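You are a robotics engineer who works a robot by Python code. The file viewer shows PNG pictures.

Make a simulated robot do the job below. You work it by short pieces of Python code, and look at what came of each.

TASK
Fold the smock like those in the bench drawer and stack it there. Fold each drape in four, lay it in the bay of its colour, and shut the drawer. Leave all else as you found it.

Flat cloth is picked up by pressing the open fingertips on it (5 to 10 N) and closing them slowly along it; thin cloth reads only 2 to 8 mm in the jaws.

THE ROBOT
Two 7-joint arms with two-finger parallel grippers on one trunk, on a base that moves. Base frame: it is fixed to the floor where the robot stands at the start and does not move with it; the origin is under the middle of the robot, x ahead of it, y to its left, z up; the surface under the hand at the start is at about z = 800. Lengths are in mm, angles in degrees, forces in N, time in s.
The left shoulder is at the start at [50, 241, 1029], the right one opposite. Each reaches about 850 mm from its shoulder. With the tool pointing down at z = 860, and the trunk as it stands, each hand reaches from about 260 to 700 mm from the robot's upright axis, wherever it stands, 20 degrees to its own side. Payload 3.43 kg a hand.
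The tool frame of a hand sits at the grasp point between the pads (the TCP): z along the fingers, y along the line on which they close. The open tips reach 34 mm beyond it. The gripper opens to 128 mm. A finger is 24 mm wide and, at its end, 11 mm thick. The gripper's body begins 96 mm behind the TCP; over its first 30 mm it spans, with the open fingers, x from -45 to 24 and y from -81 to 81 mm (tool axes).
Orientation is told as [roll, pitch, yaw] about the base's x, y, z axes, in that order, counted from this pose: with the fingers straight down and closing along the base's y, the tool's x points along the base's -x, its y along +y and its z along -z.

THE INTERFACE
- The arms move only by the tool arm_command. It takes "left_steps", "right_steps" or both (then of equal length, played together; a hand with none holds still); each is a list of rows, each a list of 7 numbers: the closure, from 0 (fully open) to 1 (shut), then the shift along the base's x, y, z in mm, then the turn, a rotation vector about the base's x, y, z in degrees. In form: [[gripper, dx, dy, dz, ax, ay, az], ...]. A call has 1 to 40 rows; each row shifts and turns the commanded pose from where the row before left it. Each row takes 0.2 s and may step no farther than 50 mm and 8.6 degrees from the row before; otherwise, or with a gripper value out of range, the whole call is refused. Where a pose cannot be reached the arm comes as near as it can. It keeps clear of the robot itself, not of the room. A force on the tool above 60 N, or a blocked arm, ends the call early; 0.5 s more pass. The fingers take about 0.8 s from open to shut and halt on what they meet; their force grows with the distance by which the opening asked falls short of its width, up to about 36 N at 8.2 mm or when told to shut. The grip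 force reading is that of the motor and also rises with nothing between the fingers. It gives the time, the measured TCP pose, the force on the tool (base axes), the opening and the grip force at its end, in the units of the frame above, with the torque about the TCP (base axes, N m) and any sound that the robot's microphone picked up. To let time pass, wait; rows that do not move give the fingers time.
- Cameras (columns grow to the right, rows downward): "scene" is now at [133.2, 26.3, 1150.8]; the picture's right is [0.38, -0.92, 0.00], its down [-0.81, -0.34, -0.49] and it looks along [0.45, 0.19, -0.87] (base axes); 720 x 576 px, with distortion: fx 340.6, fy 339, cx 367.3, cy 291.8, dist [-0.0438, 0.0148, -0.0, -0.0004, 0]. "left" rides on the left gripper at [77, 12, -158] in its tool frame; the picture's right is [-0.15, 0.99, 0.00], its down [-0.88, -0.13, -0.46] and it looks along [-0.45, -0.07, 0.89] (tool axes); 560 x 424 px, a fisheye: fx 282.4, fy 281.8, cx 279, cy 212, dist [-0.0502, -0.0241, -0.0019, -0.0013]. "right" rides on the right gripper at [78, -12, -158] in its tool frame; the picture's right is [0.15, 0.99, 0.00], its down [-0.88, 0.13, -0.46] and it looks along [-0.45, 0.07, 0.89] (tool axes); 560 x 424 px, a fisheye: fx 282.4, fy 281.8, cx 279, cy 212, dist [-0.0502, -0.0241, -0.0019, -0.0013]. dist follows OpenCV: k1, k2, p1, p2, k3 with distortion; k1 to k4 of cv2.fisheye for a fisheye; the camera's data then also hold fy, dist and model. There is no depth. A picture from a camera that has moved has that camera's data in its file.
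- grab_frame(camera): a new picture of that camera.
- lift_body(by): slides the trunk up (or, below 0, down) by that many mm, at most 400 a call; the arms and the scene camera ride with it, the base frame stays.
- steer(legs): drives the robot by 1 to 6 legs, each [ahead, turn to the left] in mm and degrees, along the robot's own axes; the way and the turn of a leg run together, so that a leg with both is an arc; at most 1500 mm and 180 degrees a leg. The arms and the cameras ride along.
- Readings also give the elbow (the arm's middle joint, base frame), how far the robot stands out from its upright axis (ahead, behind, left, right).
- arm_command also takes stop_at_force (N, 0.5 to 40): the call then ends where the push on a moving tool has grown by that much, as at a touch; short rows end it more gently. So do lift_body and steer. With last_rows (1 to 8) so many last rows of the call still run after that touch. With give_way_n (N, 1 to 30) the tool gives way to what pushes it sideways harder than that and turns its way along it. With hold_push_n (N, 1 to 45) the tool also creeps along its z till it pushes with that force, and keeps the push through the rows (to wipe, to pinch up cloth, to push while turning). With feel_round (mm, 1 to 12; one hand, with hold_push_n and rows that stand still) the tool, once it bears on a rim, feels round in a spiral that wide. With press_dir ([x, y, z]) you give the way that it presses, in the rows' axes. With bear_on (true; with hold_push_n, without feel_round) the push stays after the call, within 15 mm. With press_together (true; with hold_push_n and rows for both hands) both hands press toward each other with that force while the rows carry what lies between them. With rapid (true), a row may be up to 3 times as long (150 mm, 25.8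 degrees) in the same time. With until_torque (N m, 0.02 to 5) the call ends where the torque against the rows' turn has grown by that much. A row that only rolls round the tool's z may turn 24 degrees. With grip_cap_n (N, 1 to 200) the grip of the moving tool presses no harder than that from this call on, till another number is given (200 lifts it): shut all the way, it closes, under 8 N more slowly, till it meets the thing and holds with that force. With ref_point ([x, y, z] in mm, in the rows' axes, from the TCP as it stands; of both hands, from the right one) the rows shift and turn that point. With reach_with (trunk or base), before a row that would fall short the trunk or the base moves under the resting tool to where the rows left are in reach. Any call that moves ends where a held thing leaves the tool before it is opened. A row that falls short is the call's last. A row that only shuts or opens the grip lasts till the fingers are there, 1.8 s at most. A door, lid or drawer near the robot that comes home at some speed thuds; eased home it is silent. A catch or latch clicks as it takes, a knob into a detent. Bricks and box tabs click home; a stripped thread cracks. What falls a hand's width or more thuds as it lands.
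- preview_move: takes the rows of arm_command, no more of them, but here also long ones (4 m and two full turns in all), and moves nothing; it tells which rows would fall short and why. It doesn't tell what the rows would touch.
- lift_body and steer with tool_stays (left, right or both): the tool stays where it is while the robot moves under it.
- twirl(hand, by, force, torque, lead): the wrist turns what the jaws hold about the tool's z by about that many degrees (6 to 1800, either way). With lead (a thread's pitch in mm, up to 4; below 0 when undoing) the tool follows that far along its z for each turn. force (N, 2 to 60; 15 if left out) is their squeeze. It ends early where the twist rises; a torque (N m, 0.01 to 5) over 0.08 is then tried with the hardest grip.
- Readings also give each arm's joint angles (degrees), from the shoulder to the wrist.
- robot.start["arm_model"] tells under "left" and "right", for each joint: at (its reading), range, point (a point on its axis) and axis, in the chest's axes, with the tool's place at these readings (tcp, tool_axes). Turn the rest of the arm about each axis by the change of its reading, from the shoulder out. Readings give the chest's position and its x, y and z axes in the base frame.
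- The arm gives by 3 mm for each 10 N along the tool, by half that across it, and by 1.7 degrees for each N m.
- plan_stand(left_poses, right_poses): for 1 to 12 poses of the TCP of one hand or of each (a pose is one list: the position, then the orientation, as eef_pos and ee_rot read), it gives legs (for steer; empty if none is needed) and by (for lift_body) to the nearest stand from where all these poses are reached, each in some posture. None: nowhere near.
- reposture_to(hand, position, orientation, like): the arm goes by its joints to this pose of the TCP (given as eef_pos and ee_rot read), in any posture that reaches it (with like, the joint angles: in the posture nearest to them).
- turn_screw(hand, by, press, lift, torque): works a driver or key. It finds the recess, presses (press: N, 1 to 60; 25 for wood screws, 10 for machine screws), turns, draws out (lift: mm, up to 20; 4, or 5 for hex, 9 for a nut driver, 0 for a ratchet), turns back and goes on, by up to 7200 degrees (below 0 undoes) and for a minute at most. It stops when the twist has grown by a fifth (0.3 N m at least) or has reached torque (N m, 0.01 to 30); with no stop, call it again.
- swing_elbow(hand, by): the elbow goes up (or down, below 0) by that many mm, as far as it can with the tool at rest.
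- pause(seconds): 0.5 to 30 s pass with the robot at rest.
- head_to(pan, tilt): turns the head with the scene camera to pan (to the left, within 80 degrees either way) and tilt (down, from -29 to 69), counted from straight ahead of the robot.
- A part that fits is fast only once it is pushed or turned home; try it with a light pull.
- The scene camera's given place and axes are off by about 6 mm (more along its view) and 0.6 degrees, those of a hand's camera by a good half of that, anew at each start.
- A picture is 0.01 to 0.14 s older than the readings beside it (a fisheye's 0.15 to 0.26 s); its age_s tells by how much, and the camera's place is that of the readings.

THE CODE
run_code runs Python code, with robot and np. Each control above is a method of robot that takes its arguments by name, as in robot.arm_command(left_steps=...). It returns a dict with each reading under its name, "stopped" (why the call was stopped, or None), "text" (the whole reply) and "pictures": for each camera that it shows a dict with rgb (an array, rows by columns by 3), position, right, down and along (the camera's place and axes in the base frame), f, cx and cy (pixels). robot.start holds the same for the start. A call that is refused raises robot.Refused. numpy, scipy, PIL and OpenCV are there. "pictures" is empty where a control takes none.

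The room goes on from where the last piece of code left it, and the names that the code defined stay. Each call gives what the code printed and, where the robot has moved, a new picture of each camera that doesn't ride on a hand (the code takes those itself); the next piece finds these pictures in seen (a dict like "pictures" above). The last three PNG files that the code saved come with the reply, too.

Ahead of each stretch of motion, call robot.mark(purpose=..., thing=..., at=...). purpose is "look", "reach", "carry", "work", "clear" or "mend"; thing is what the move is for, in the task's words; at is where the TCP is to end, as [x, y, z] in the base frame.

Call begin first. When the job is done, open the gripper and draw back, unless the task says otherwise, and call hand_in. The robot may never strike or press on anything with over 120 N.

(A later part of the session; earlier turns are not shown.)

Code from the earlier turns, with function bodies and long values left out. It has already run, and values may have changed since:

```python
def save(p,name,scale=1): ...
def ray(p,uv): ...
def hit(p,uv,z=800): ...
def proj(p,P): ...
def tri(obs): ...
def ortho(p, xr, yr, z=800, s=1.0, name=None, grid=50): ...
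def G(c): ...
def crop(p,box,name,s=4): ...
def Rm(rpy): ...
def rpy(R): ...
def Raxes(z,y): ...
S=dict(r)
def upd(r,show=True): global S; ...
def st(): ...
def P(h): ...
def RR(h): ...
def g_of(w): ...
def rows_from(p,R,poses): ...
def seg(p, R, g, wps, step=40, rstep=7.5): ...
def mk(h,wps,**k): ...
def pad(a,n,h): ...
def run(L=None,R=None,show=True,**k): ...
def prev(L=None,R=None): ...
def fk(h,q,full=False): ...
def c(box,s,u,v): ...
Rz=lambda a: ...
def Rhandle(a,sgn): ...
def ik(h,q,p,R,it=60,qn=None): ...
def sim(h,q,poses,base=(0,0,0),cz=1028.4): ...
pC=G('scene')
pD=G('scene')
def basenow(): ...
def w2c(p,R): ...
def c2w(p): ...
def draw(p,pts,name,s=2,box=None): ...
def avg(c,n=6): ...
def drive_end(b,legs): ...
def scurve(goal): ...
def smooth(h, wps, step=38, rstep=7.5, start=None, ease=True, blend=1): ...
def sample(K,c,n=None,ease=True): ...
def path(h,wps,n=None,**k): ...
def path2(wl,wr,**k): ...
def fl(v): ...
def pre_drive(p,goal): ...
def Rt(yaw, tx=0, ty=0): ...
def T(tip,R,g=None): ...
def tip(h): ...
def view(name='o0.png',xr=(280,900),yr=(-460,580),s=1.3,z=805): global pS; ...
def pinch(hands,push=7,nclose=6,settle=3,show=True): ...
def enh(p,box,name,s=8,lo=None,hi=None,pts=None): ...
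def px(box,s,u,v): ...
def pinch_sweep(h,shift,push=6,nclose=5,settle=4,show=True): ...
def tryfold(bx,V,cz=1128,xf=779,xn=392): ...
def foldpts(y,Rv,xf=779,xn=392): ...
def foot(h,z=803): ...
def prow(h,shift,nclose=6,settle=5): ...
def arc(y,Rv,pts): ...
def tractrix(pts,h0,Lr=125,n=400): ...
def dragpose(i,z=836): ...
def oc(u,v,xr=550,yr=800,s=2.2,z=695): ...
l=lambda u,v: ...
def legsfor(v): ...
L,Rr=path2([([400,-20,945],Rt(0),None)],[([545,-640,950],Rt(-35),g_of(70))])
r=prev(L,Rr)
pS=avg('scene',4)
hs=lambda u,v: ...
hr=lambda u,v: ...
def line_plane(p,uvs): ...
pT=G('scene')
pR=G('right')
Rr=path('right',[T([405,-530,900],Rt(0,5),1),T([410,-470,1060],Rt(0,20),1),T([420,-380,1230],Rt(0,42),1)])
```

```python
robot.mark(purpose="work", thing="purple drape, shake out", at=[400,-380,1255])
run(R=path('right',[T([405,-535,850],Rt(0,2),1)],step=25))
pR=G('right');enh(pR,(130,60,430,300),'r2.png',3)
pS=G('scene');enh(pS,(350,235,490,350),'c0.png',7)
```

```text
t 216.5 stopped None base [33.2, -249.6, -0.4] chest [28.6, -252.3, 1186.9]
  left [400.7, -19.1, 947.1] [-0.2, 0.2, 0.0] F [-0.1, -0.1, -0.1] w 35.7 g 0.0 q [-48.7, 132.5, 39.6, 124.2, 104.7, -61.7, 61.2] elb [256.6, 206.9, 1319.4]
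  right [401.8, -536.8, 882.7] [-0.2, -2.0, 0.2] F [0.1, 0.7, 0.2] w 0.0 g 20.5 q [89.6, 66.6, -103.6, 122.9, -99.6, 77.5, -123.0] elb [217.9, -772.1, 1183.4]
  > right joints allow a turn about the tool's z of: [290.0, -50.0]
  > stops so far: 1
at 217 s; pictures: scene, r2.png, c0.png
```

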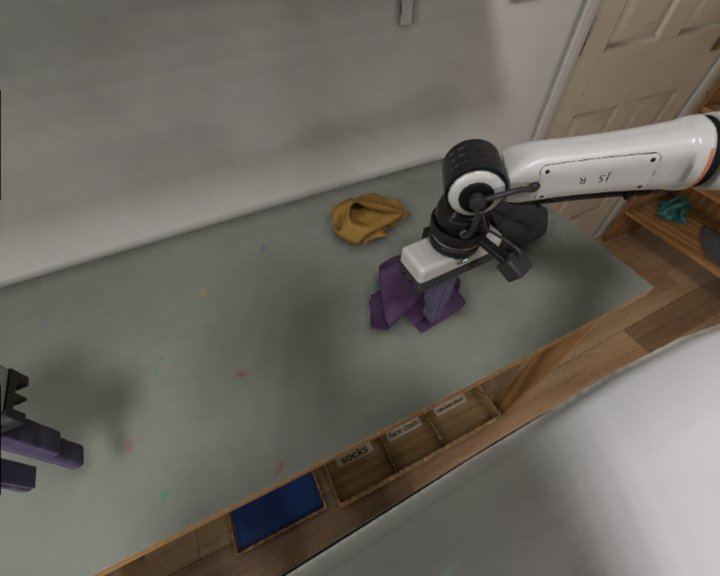

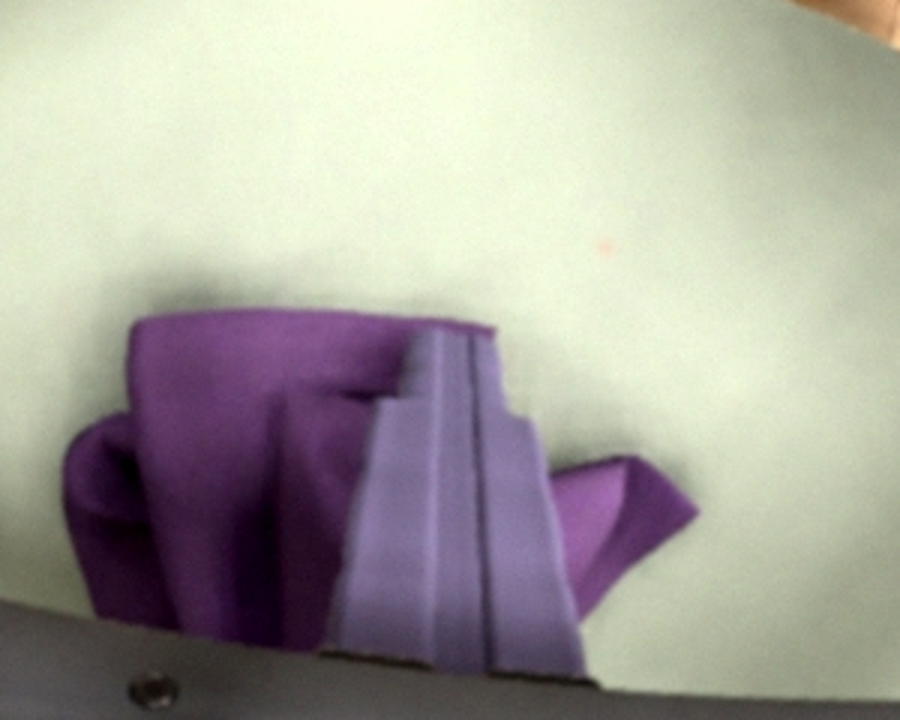

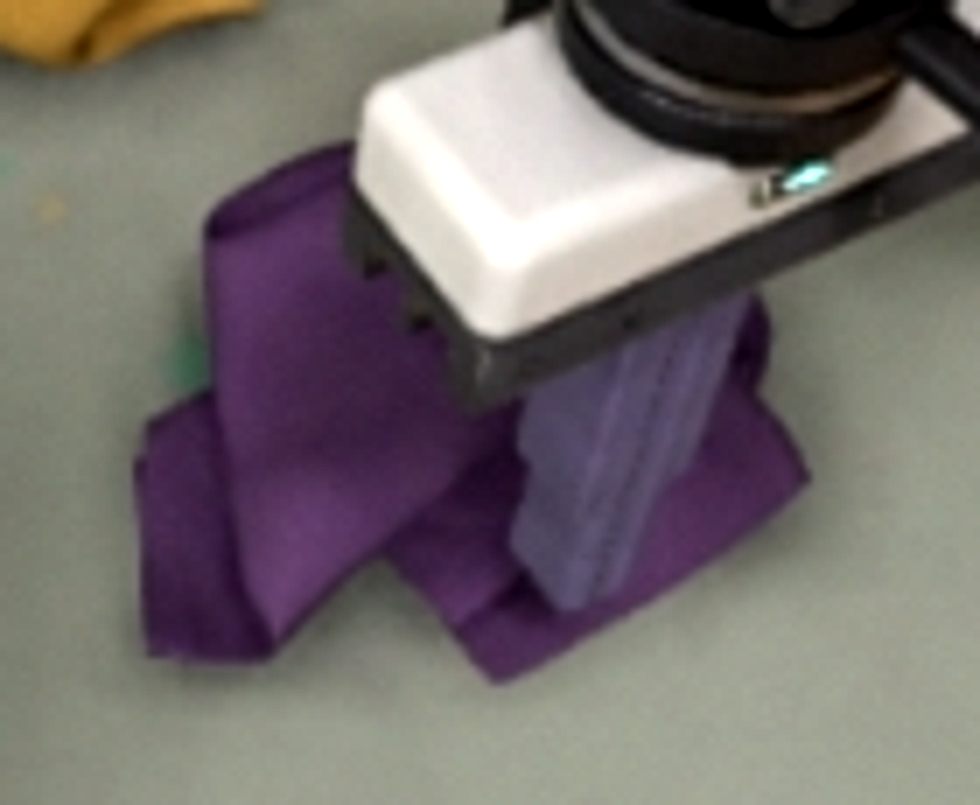

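```python
robot.mark(purpose="mend", thing="purple drape", at=[411,-552,836])
run(R=path('right',[([411,-552,872],Rt(0),g_of(42)),([411,-552,841],None,None)],step=20),show=False)
pinch('right',push=7,settle=5,nclose=7)
pR=G('right');enh(pR,(130,60,430,300),'r2.png',3)
if S['right_width']>0.5:
    robot.mark(purpose="work", thing="purple drape, shake out", at=[400,-380,1255])
    Rr=path('right',[T([408,-540,900],Rt(0,5),1),T([410,-470,1060],Rt(0,20),1),T([420,-380,1230],Rt(0,42),1)])
    r=prev(R=Rr)
    if 'every row' in r['text']: run(R=Rr)
pS=G('scene');save(pS,'c0.png',2)
```

```text
t 221.3 stopped None base [33.2, -249.6, -0.4] chest [28.2, -252.0, 1187.0]
  left [400.4, -19.0, 947.1] [-0.3, 0.2, 0.0] F [-0.5, 0.0, 0.0] w 35.7 g 0.1 q [-48.7, 132.5, 39.6, 124.2, 104.7, -61.7, 61.3] elb [256.6, 206.9, 1319.4]
  right [415.4, -549.5, 835.9] [0.3, 0.0, -0.1] F [0.0, 0.4, 7.4] w 1.9 g 35.9 q [84.0, 64.4, -105.2, 115.2, -101.3, 72.3, -127.2] elb [224.6, -768.2, 1165.8]
  > right joints allow a turn about the tool's z of: [300.0, -40.0]
  > stops so far: 1
15 rows: every row is in reach
t 224.8 stopped None base [33.2, -249.6, -0.4] chest [29.8, -252.3, 1186.8]
  left [400.7, -19.3, 946.9] [-0.2, 0.3, 0.0] F [-0.1, -0.3, 1.2] w 35.7 g 0.2 q [-48.9, 132.6, 39.6, 124.2, 104.6, -61.6, 61.3] elb [256.8, 205.7, 1321.0]
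  right [397.0, -383.0, 1252.3] [0.1, -41.4, -0.4] F [1.2, -0.7, 0.0] w 1.9 g 35.7 q [131.9, 38.3, -74.8, 125.9, -80.5, 102.3, -91.4] elb [260.5, -676.3, 1362.2]
  > right joints allow a turn about the tool's z of: [270.0, -80.0]
  > stops so far: 1
at 225 s; pictures: scene, r2.png, c0.png
```

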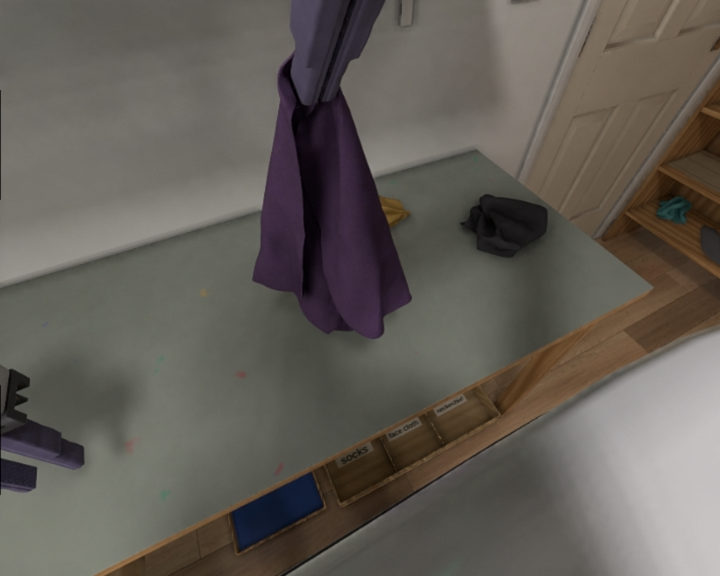

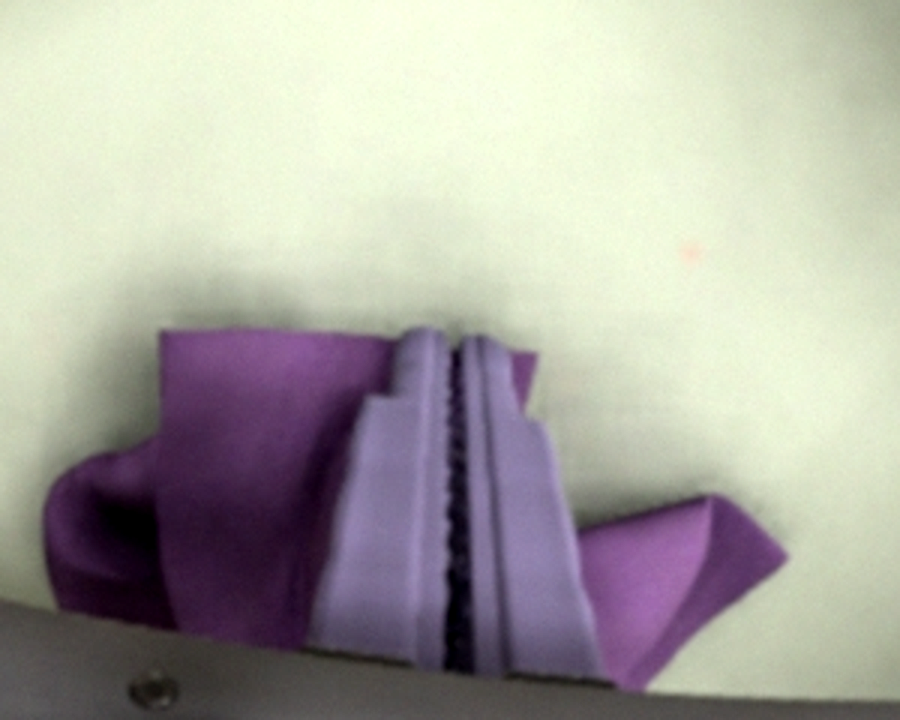

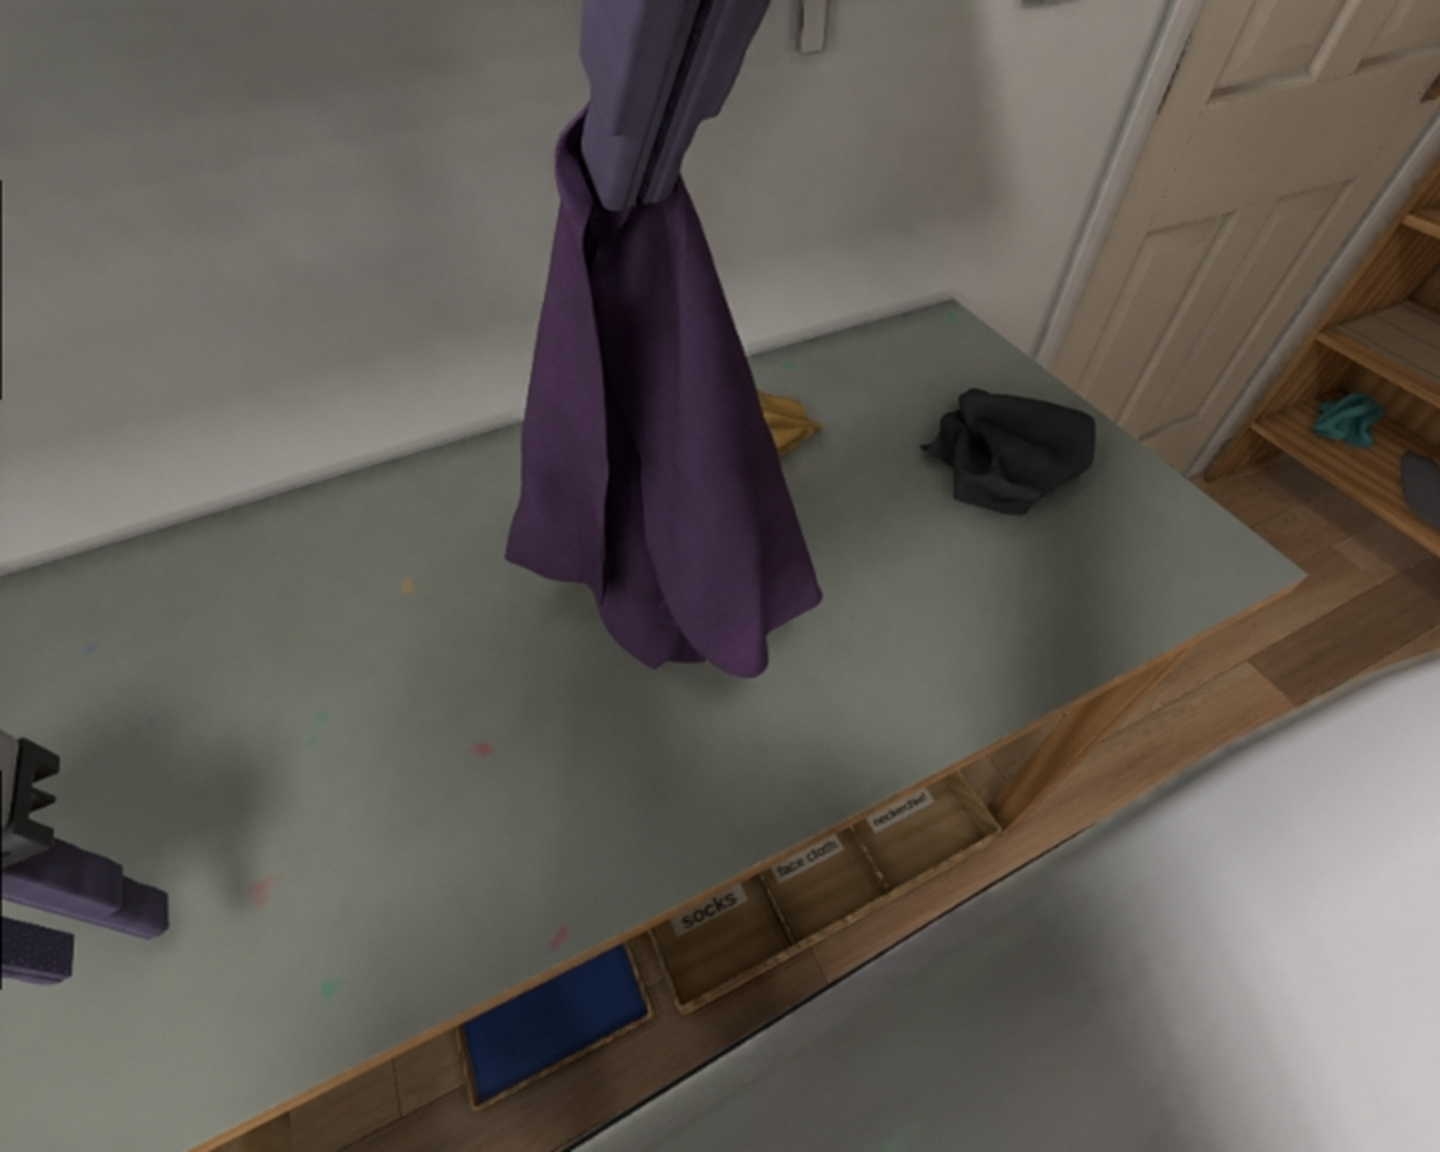

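```python
pS=avg('scene',4);pL=avg('left',2);pR=avg('right',2)
enh(pS,(230,30,430,350),'c0.png',4,hi=110)
enh(pL,(0,0,560,424),'left.png',2)
enh(pR,(0,0,560,330),'right.png',2)
```

```text
at 229 s; pictures: c0.png, left.png, right.png
```

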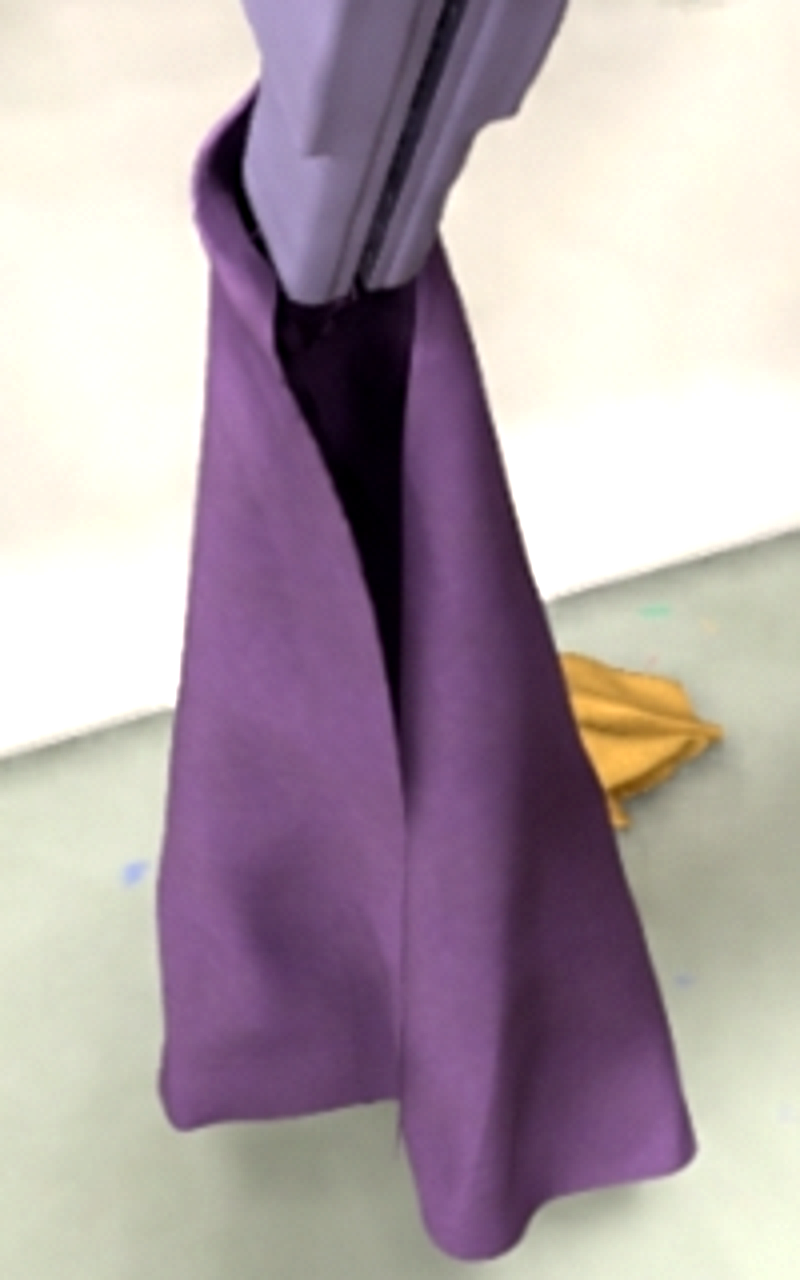

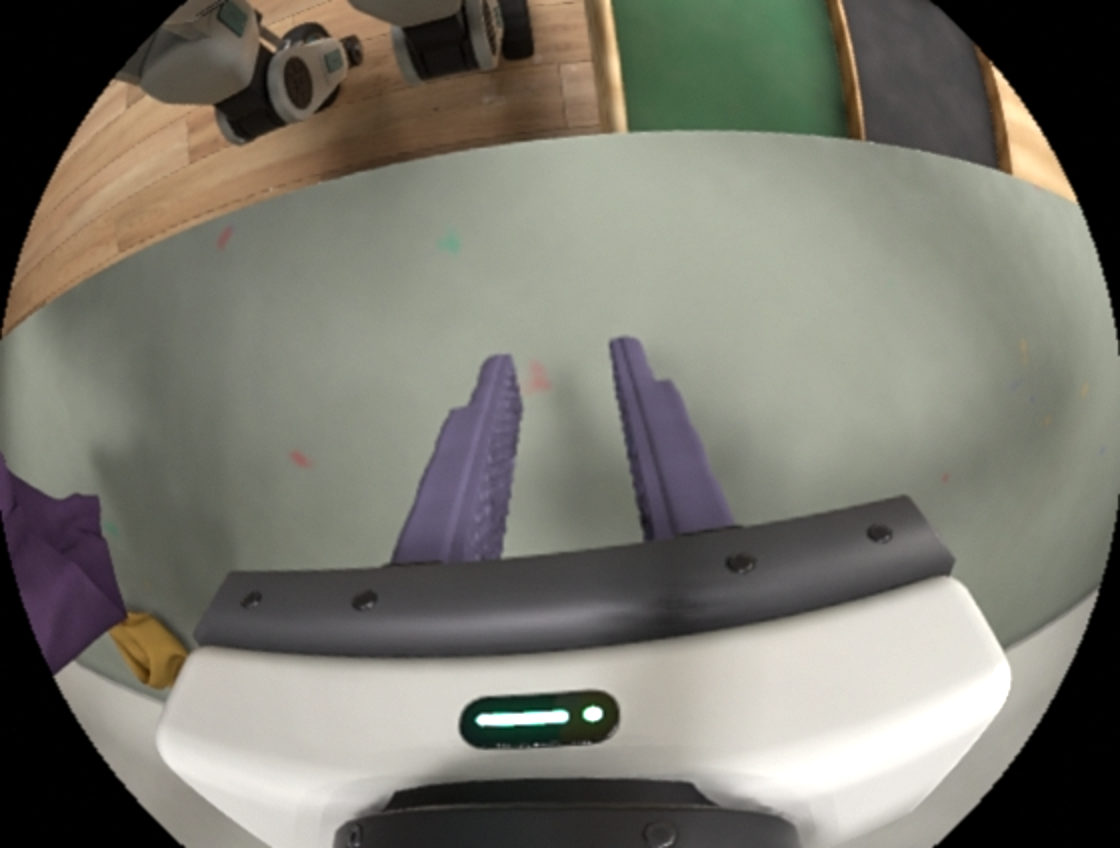

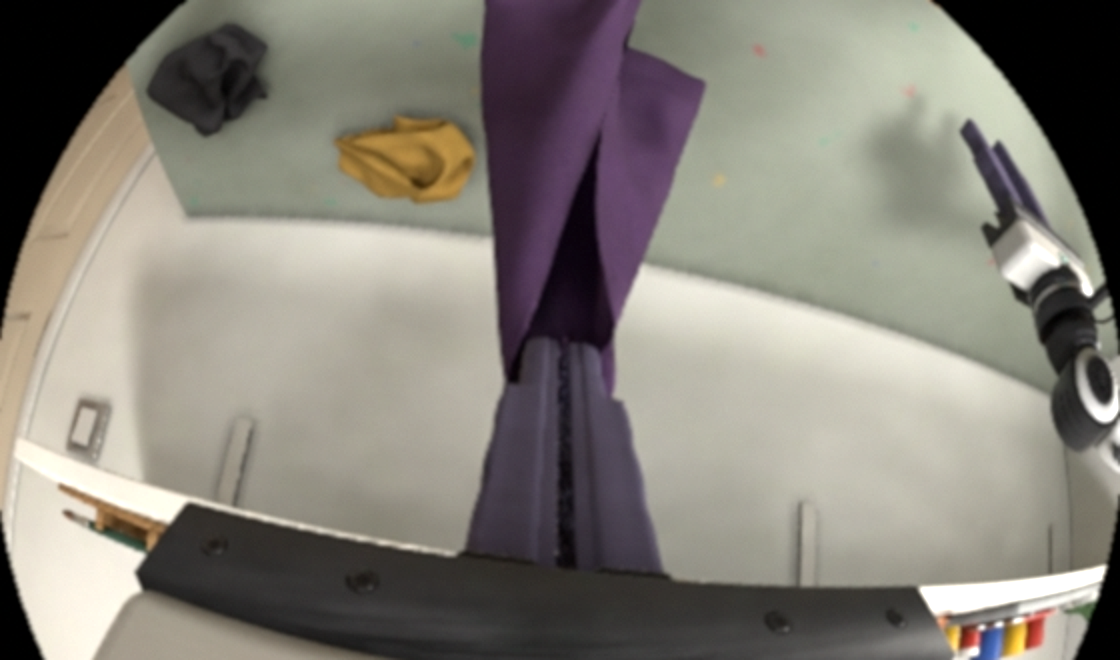

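```python
print('shelf corner',tri([(pR,(8,224)),(pC,(224,149))]))
robot.mark(purpose="reach", thing="purple drape's second corner", at=[400,-170,975])
RM=Rt(90,0,-62)
L=path('left',[([400,-160,975],RM,g_of(50))])
r=prev(L)
if 'every row' in r['text']: run(L)
pS=avg('scene',2);pL=avg('left',2)
enh(pS,(180,30,430,380),'c0.png',3,hi=110)
enh(pL,(80,0,480,330),'left.png',3,hi=130)
```

```text
shelf corner (array([ 610.3, -949.9, 1278.8]), [5.7, 5.7])
17 rows: left hand would fall short: row 16 (row 16: joint 1, 5 at its end (1 is at the shoulder); short by 3.0 mm and 2.0 degrees; another posture of the arm reaches the last pose; with reach_with the robot looks for a place from which the rows are in reach)
at 229 s; pictures: scene, c0.png, left.png
```

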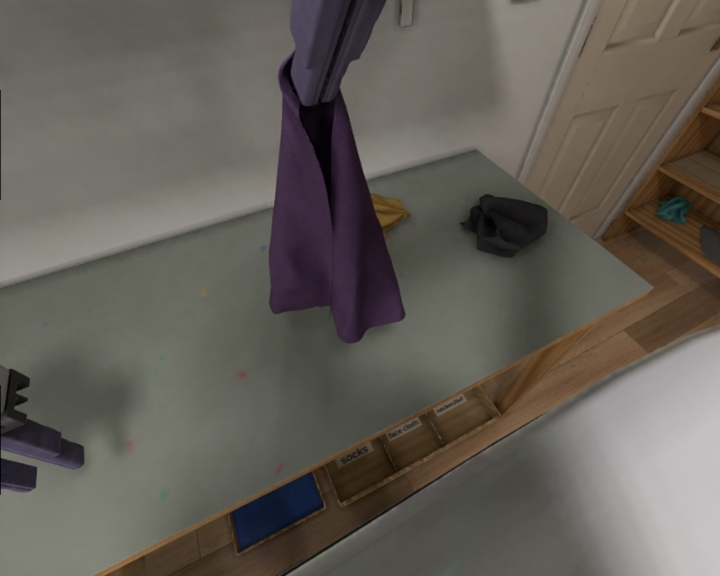

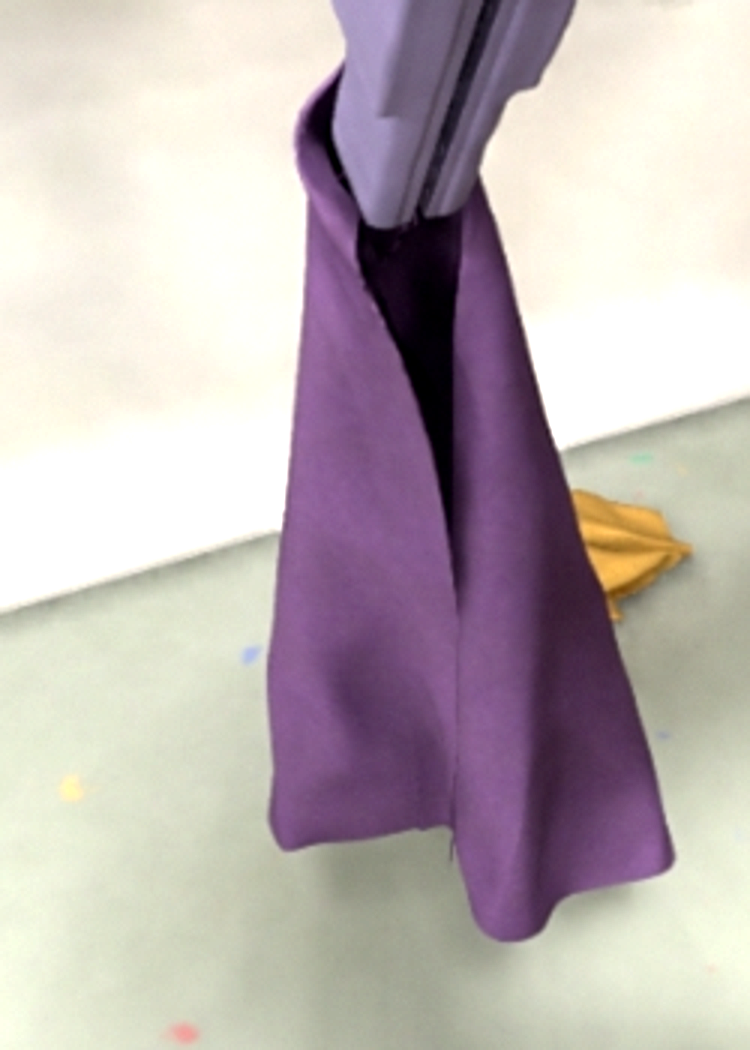

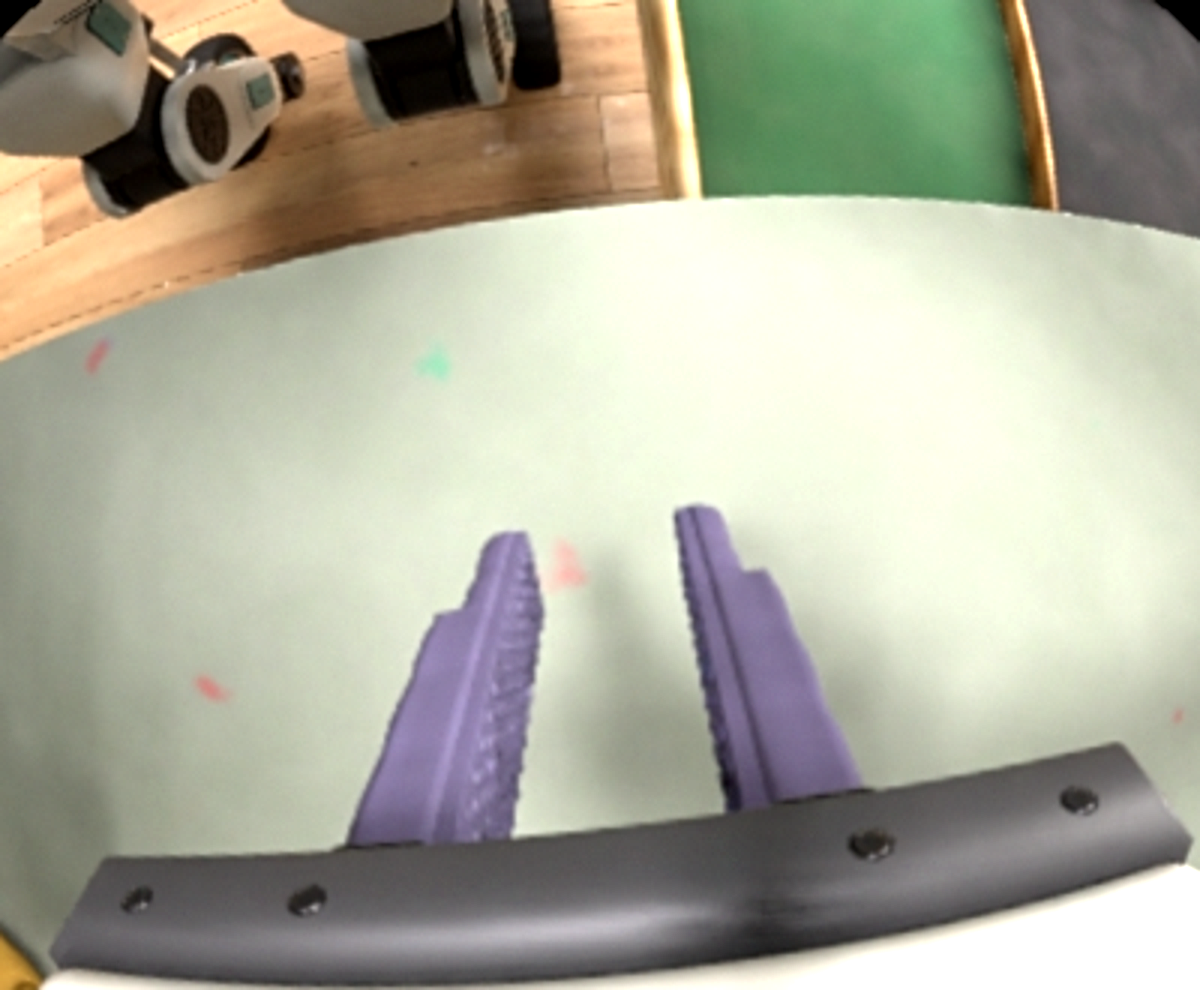

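```python
def repos(h,p,R,seed,go=True):
    q,e=ik(h,seed,*w2c(np.array(p,float),R),it=150);print('ik',q.round(),round(e,1))
    q0=np.array(S[h+'_joint angles'])
    for t in np.linspace(0,1,6):
        f=fk(h,q0+(q-q0)*t,True);print('  tip',c2w(f[0]+34*f[1][:,2]).round(),'wrist',c2w(f[2][5]).round(),'elbow',c2w(f[2][3]).round())
    if go: upd(robot.reposture_to(hand=h,position=fl(p),orientation=fl(rpy(R)),like=fl(q)))
    return q
q=repos('left',[400,-160,975],RM,[60,60,-70,120,80,-40,130],go=False)
```

```text
ik [ 51.  67. -65. 120. 124. -45. 116.] 0.0
  tip [401. -19. 911.] wrist [ 402.  -18. 1181.] elbow [ 258.  207. 1319.]
  tip [408.  51. 928.] wrist [ 392.   82. 1196.] elbow [ 177.  254. 1316.]
  tip [405.  59. 926.] wrist [ 368.  148. 1178.] elbow [ 117.  286. 1270.]
  tip [411.   7. 922.] wrist [ 360.  162. 1137.] elbow [ 100.  298. 1201.]
  tip [416. -86. 934.] wrist [ 376.  124. 1099.] elbow [ 130.  291. 1138.]
  tip [ 400. -190.  959.] wrist [ 400.   48. 1086.] elbow [ 194.  267. 1107.]
at 229 s; pictures: none, as the robot has not moved
```

```python
upd(robot.reposture_to(hand='left',position=[400,-160,975],orientation=fl(rpy(RM)),like=fl(q)))
pS=avg('scene',2);pL=avg('left',2)
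enh(pS,(180,30,430,380),'c0.png',3,hi=110)
enh(pL,(80,0,480,330),'left.png',3,hi=130)
```

```text
t 232.8 stopped None base [33.2, -249.6, -0.4] chest [29.3, -252.3, 1187.3]
  left [399.9, -159.3, 975.6] [-0.4, 62.0, 89.7] F [-0.3, 0.0, 0.2] w 35.7 g 0.1 q [51.5, 67.2, -65.4, 120.0, 124.1, -45.5, 116.6] elb [194.1, 264.8, 1109.4]
  right [396.6, -382.9, 1251.8] [-0.3, -41.7, 0.0] F [0.5, 0.2, -0.9] w 1.9 g 36.2 q [132.0, 38.2, -74.8, 126.0, -80.6, 102.4, -91.3] elb [262.0, -674.3, 1361.2]
  > stops so far: 1
at 233 s; pictures: scene, c0.png, left.png
```

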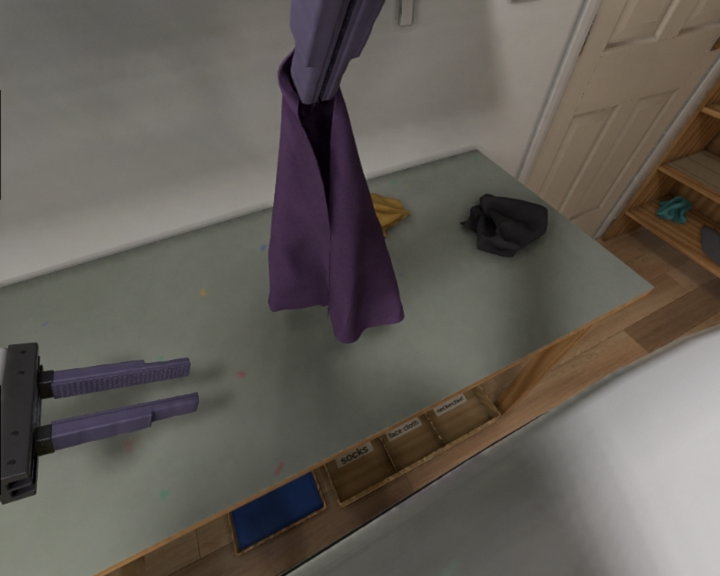

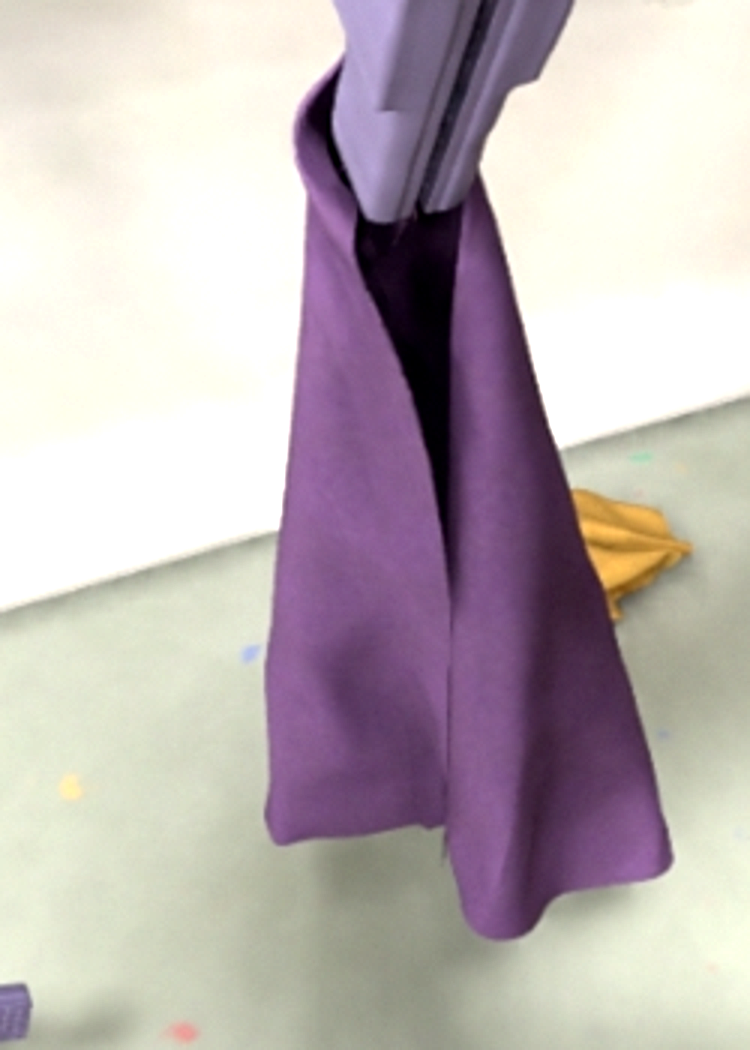

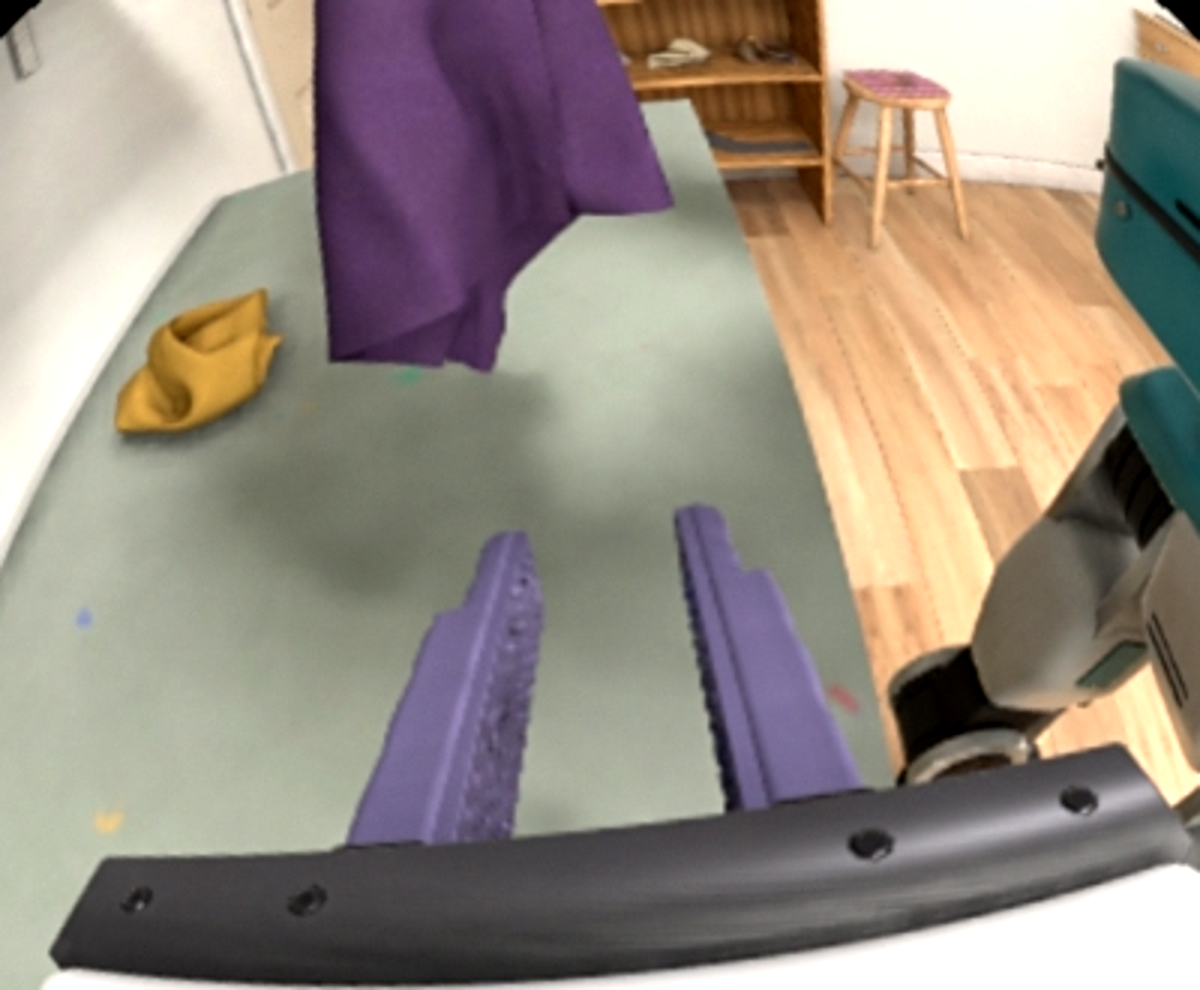

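```python
hs=lambda u,v: px((180,30),3,u,v); hl=lambda u,v: px((80,0),3,u,v)
for n,a,b in [('left low',(282,843),(330,360)),('left low2',(270,815),(330,360)),('mid',(440,825),(575,212)),('mid-b',(428,828),(490,370)),('mid-c',(445,858),(490,370)),('mid-d',(428,828),(443,362)),('round',(505,938),(672,207))]:
    X,e=tri([(pS,hs(*a)),(pL,hl(*b))]);print(n,X,e,np.linalg.norm(X-tip('right')).round())
def epi(pa,uv,pb,ts):
    d=ray(pa,[uv])[0];return [pa['position']+d*t for t in ts]
pts=[]
for b in [(330,360),(490,370),(443,362),(575,212),(672,207)]:
    pts+=epi(pL,hl(*b),pS,np.arange(300,520,10))
a=enh(pS,(180,150,430,380),'c0.png',5,hi=110,pts=pts)
enh(pL,(160,20,330,140),'left.png',7,hi=110)
```

```text
left low [ 477.7 -305.3  947.2] [16.6, 16.6] 296.0
left low2 [ 483.1 -304.9  951.7] [9.6, 9.6] 293.0
mid [ 402.4 -360.5  976.7] [7.9, 7.9] 251.0
mid-b [ 454.  -369.2  901.2] [10.5, 10.5] 327.0
mid-c [ 449.4 -374.6  890.8] [2.5, 2.5] 337.0
mid-d [ 467.6 -373.9  899.1] [0.2, 0.2] 331.0
round [ 357.9 -366.4  964.4] [0.5, 0.5] 270.0
at 233 s; pictures: c0.png, left.png
```

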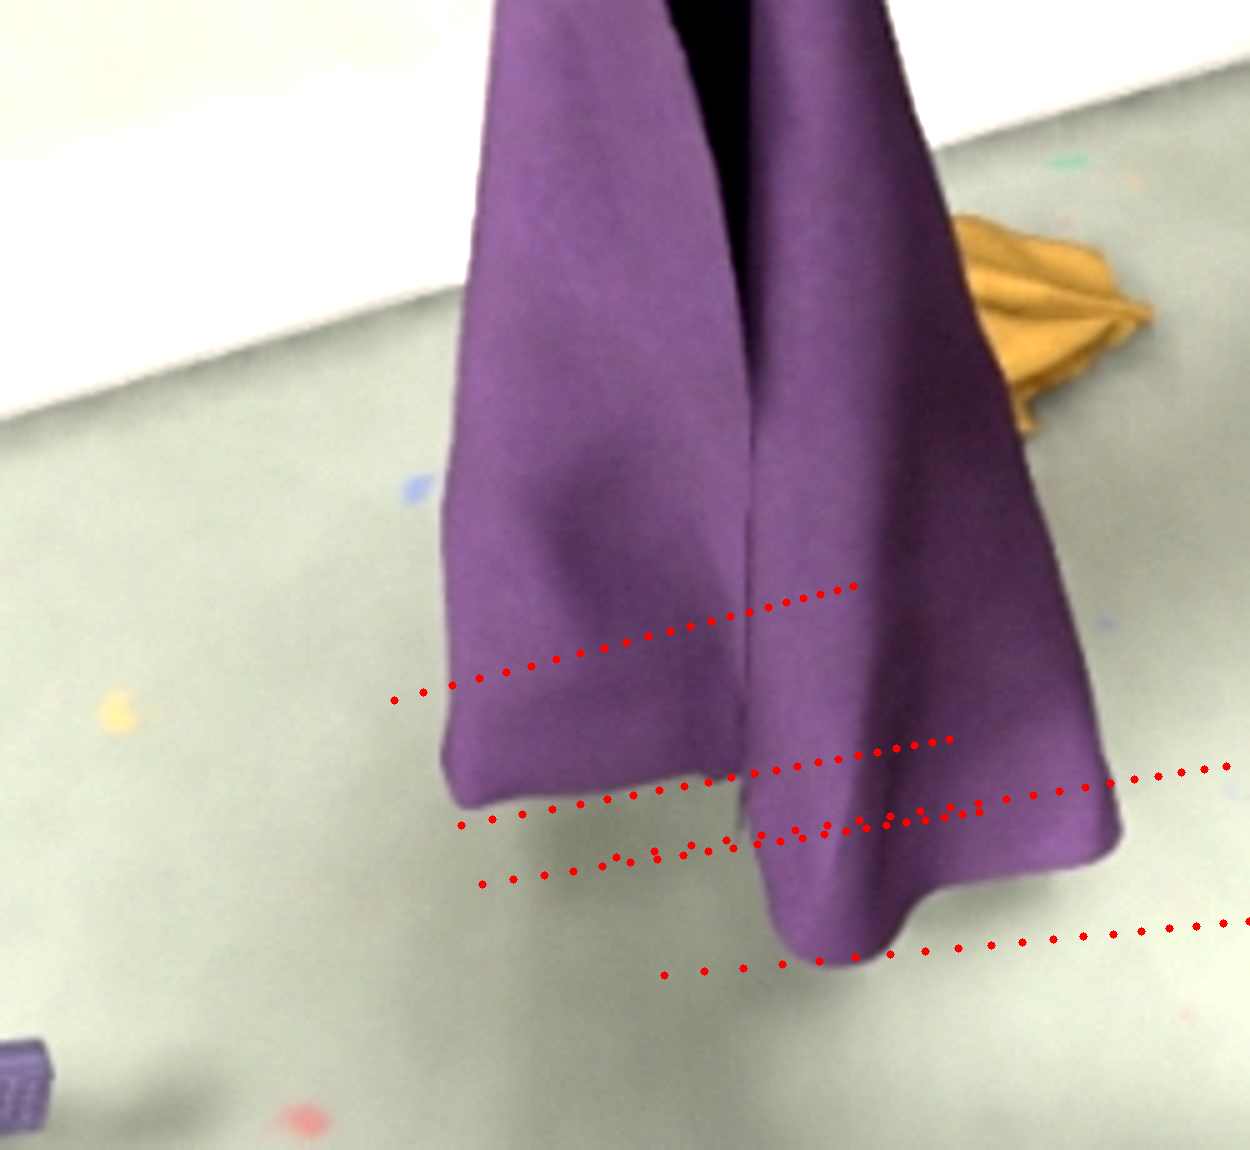

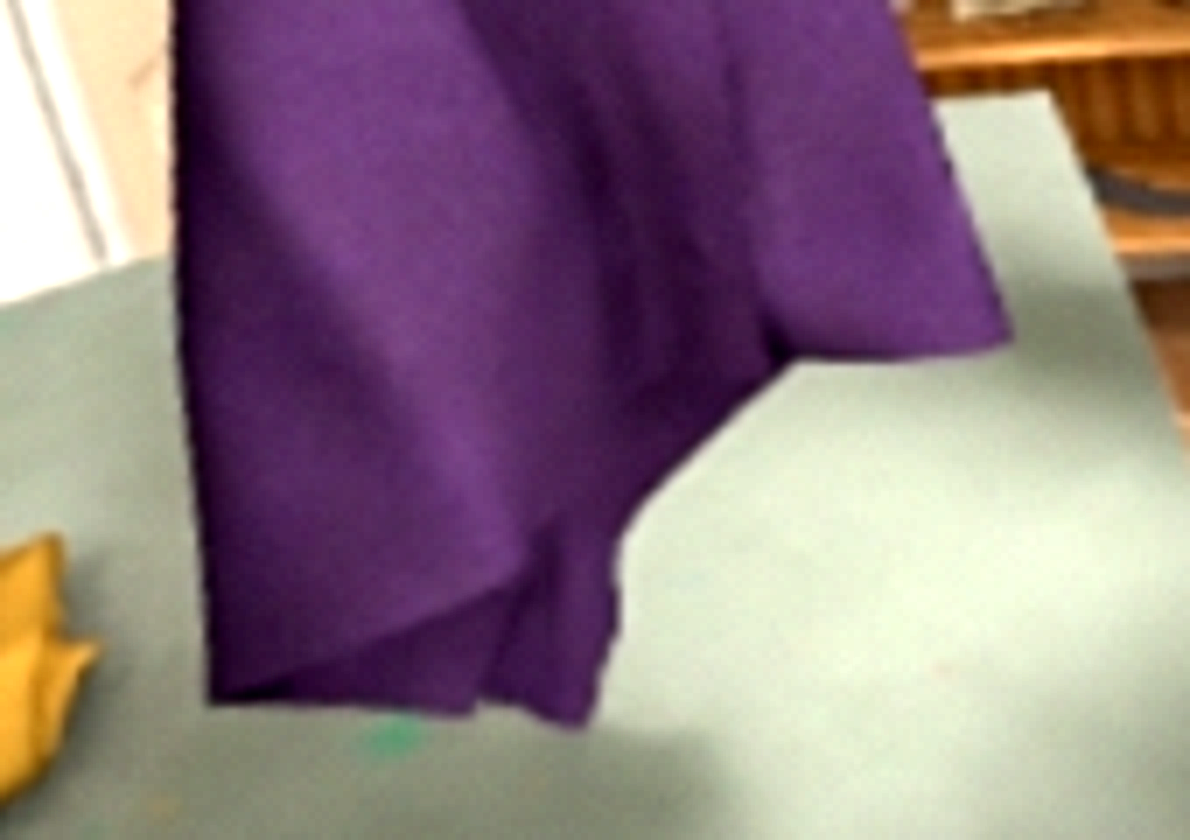

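```python
robot.mark(purpose="work", thing="purple drape, lay out", at=[420,-640,870])
wl=[([450,-60,960],Rt(60,0,-35),None),([470,-130,940],Rt(20),g_of(36))]
wr=[T([420,-300,1165],Rt(0,35),1),T([420,-330,1105],Rt(0,28),1),T([420,-470,965],Rt(0,14),1),T([420,-600,865],Rt(0,4),1),T([420,-655,835],Rt(0,0),1)]
L,Rr=path2(wl,wr,step=30)
r=prev(L,Rr)
if 'every row' in r['text']: run(L,Rr)
pS=avg('scene',3);pL=avg('left',2)
ortho(pS,(300,650),(-700,-200),803,2.6,'o0.png')
enh(pL,(0,40,330,330),'left.png',3,hi=150)
```

```text
22 rows: right hand would fall short: row 1, 2, 3, 4 (row 1: the arm would meet the robot's body; short by 16.0 mm and 1.0 degrees; another posture of the arm reaches the last pose; with reach_with the robot looks for a place from which the rows are in reach)
at 233 s; pictures: scene, o0.png, left.png
```

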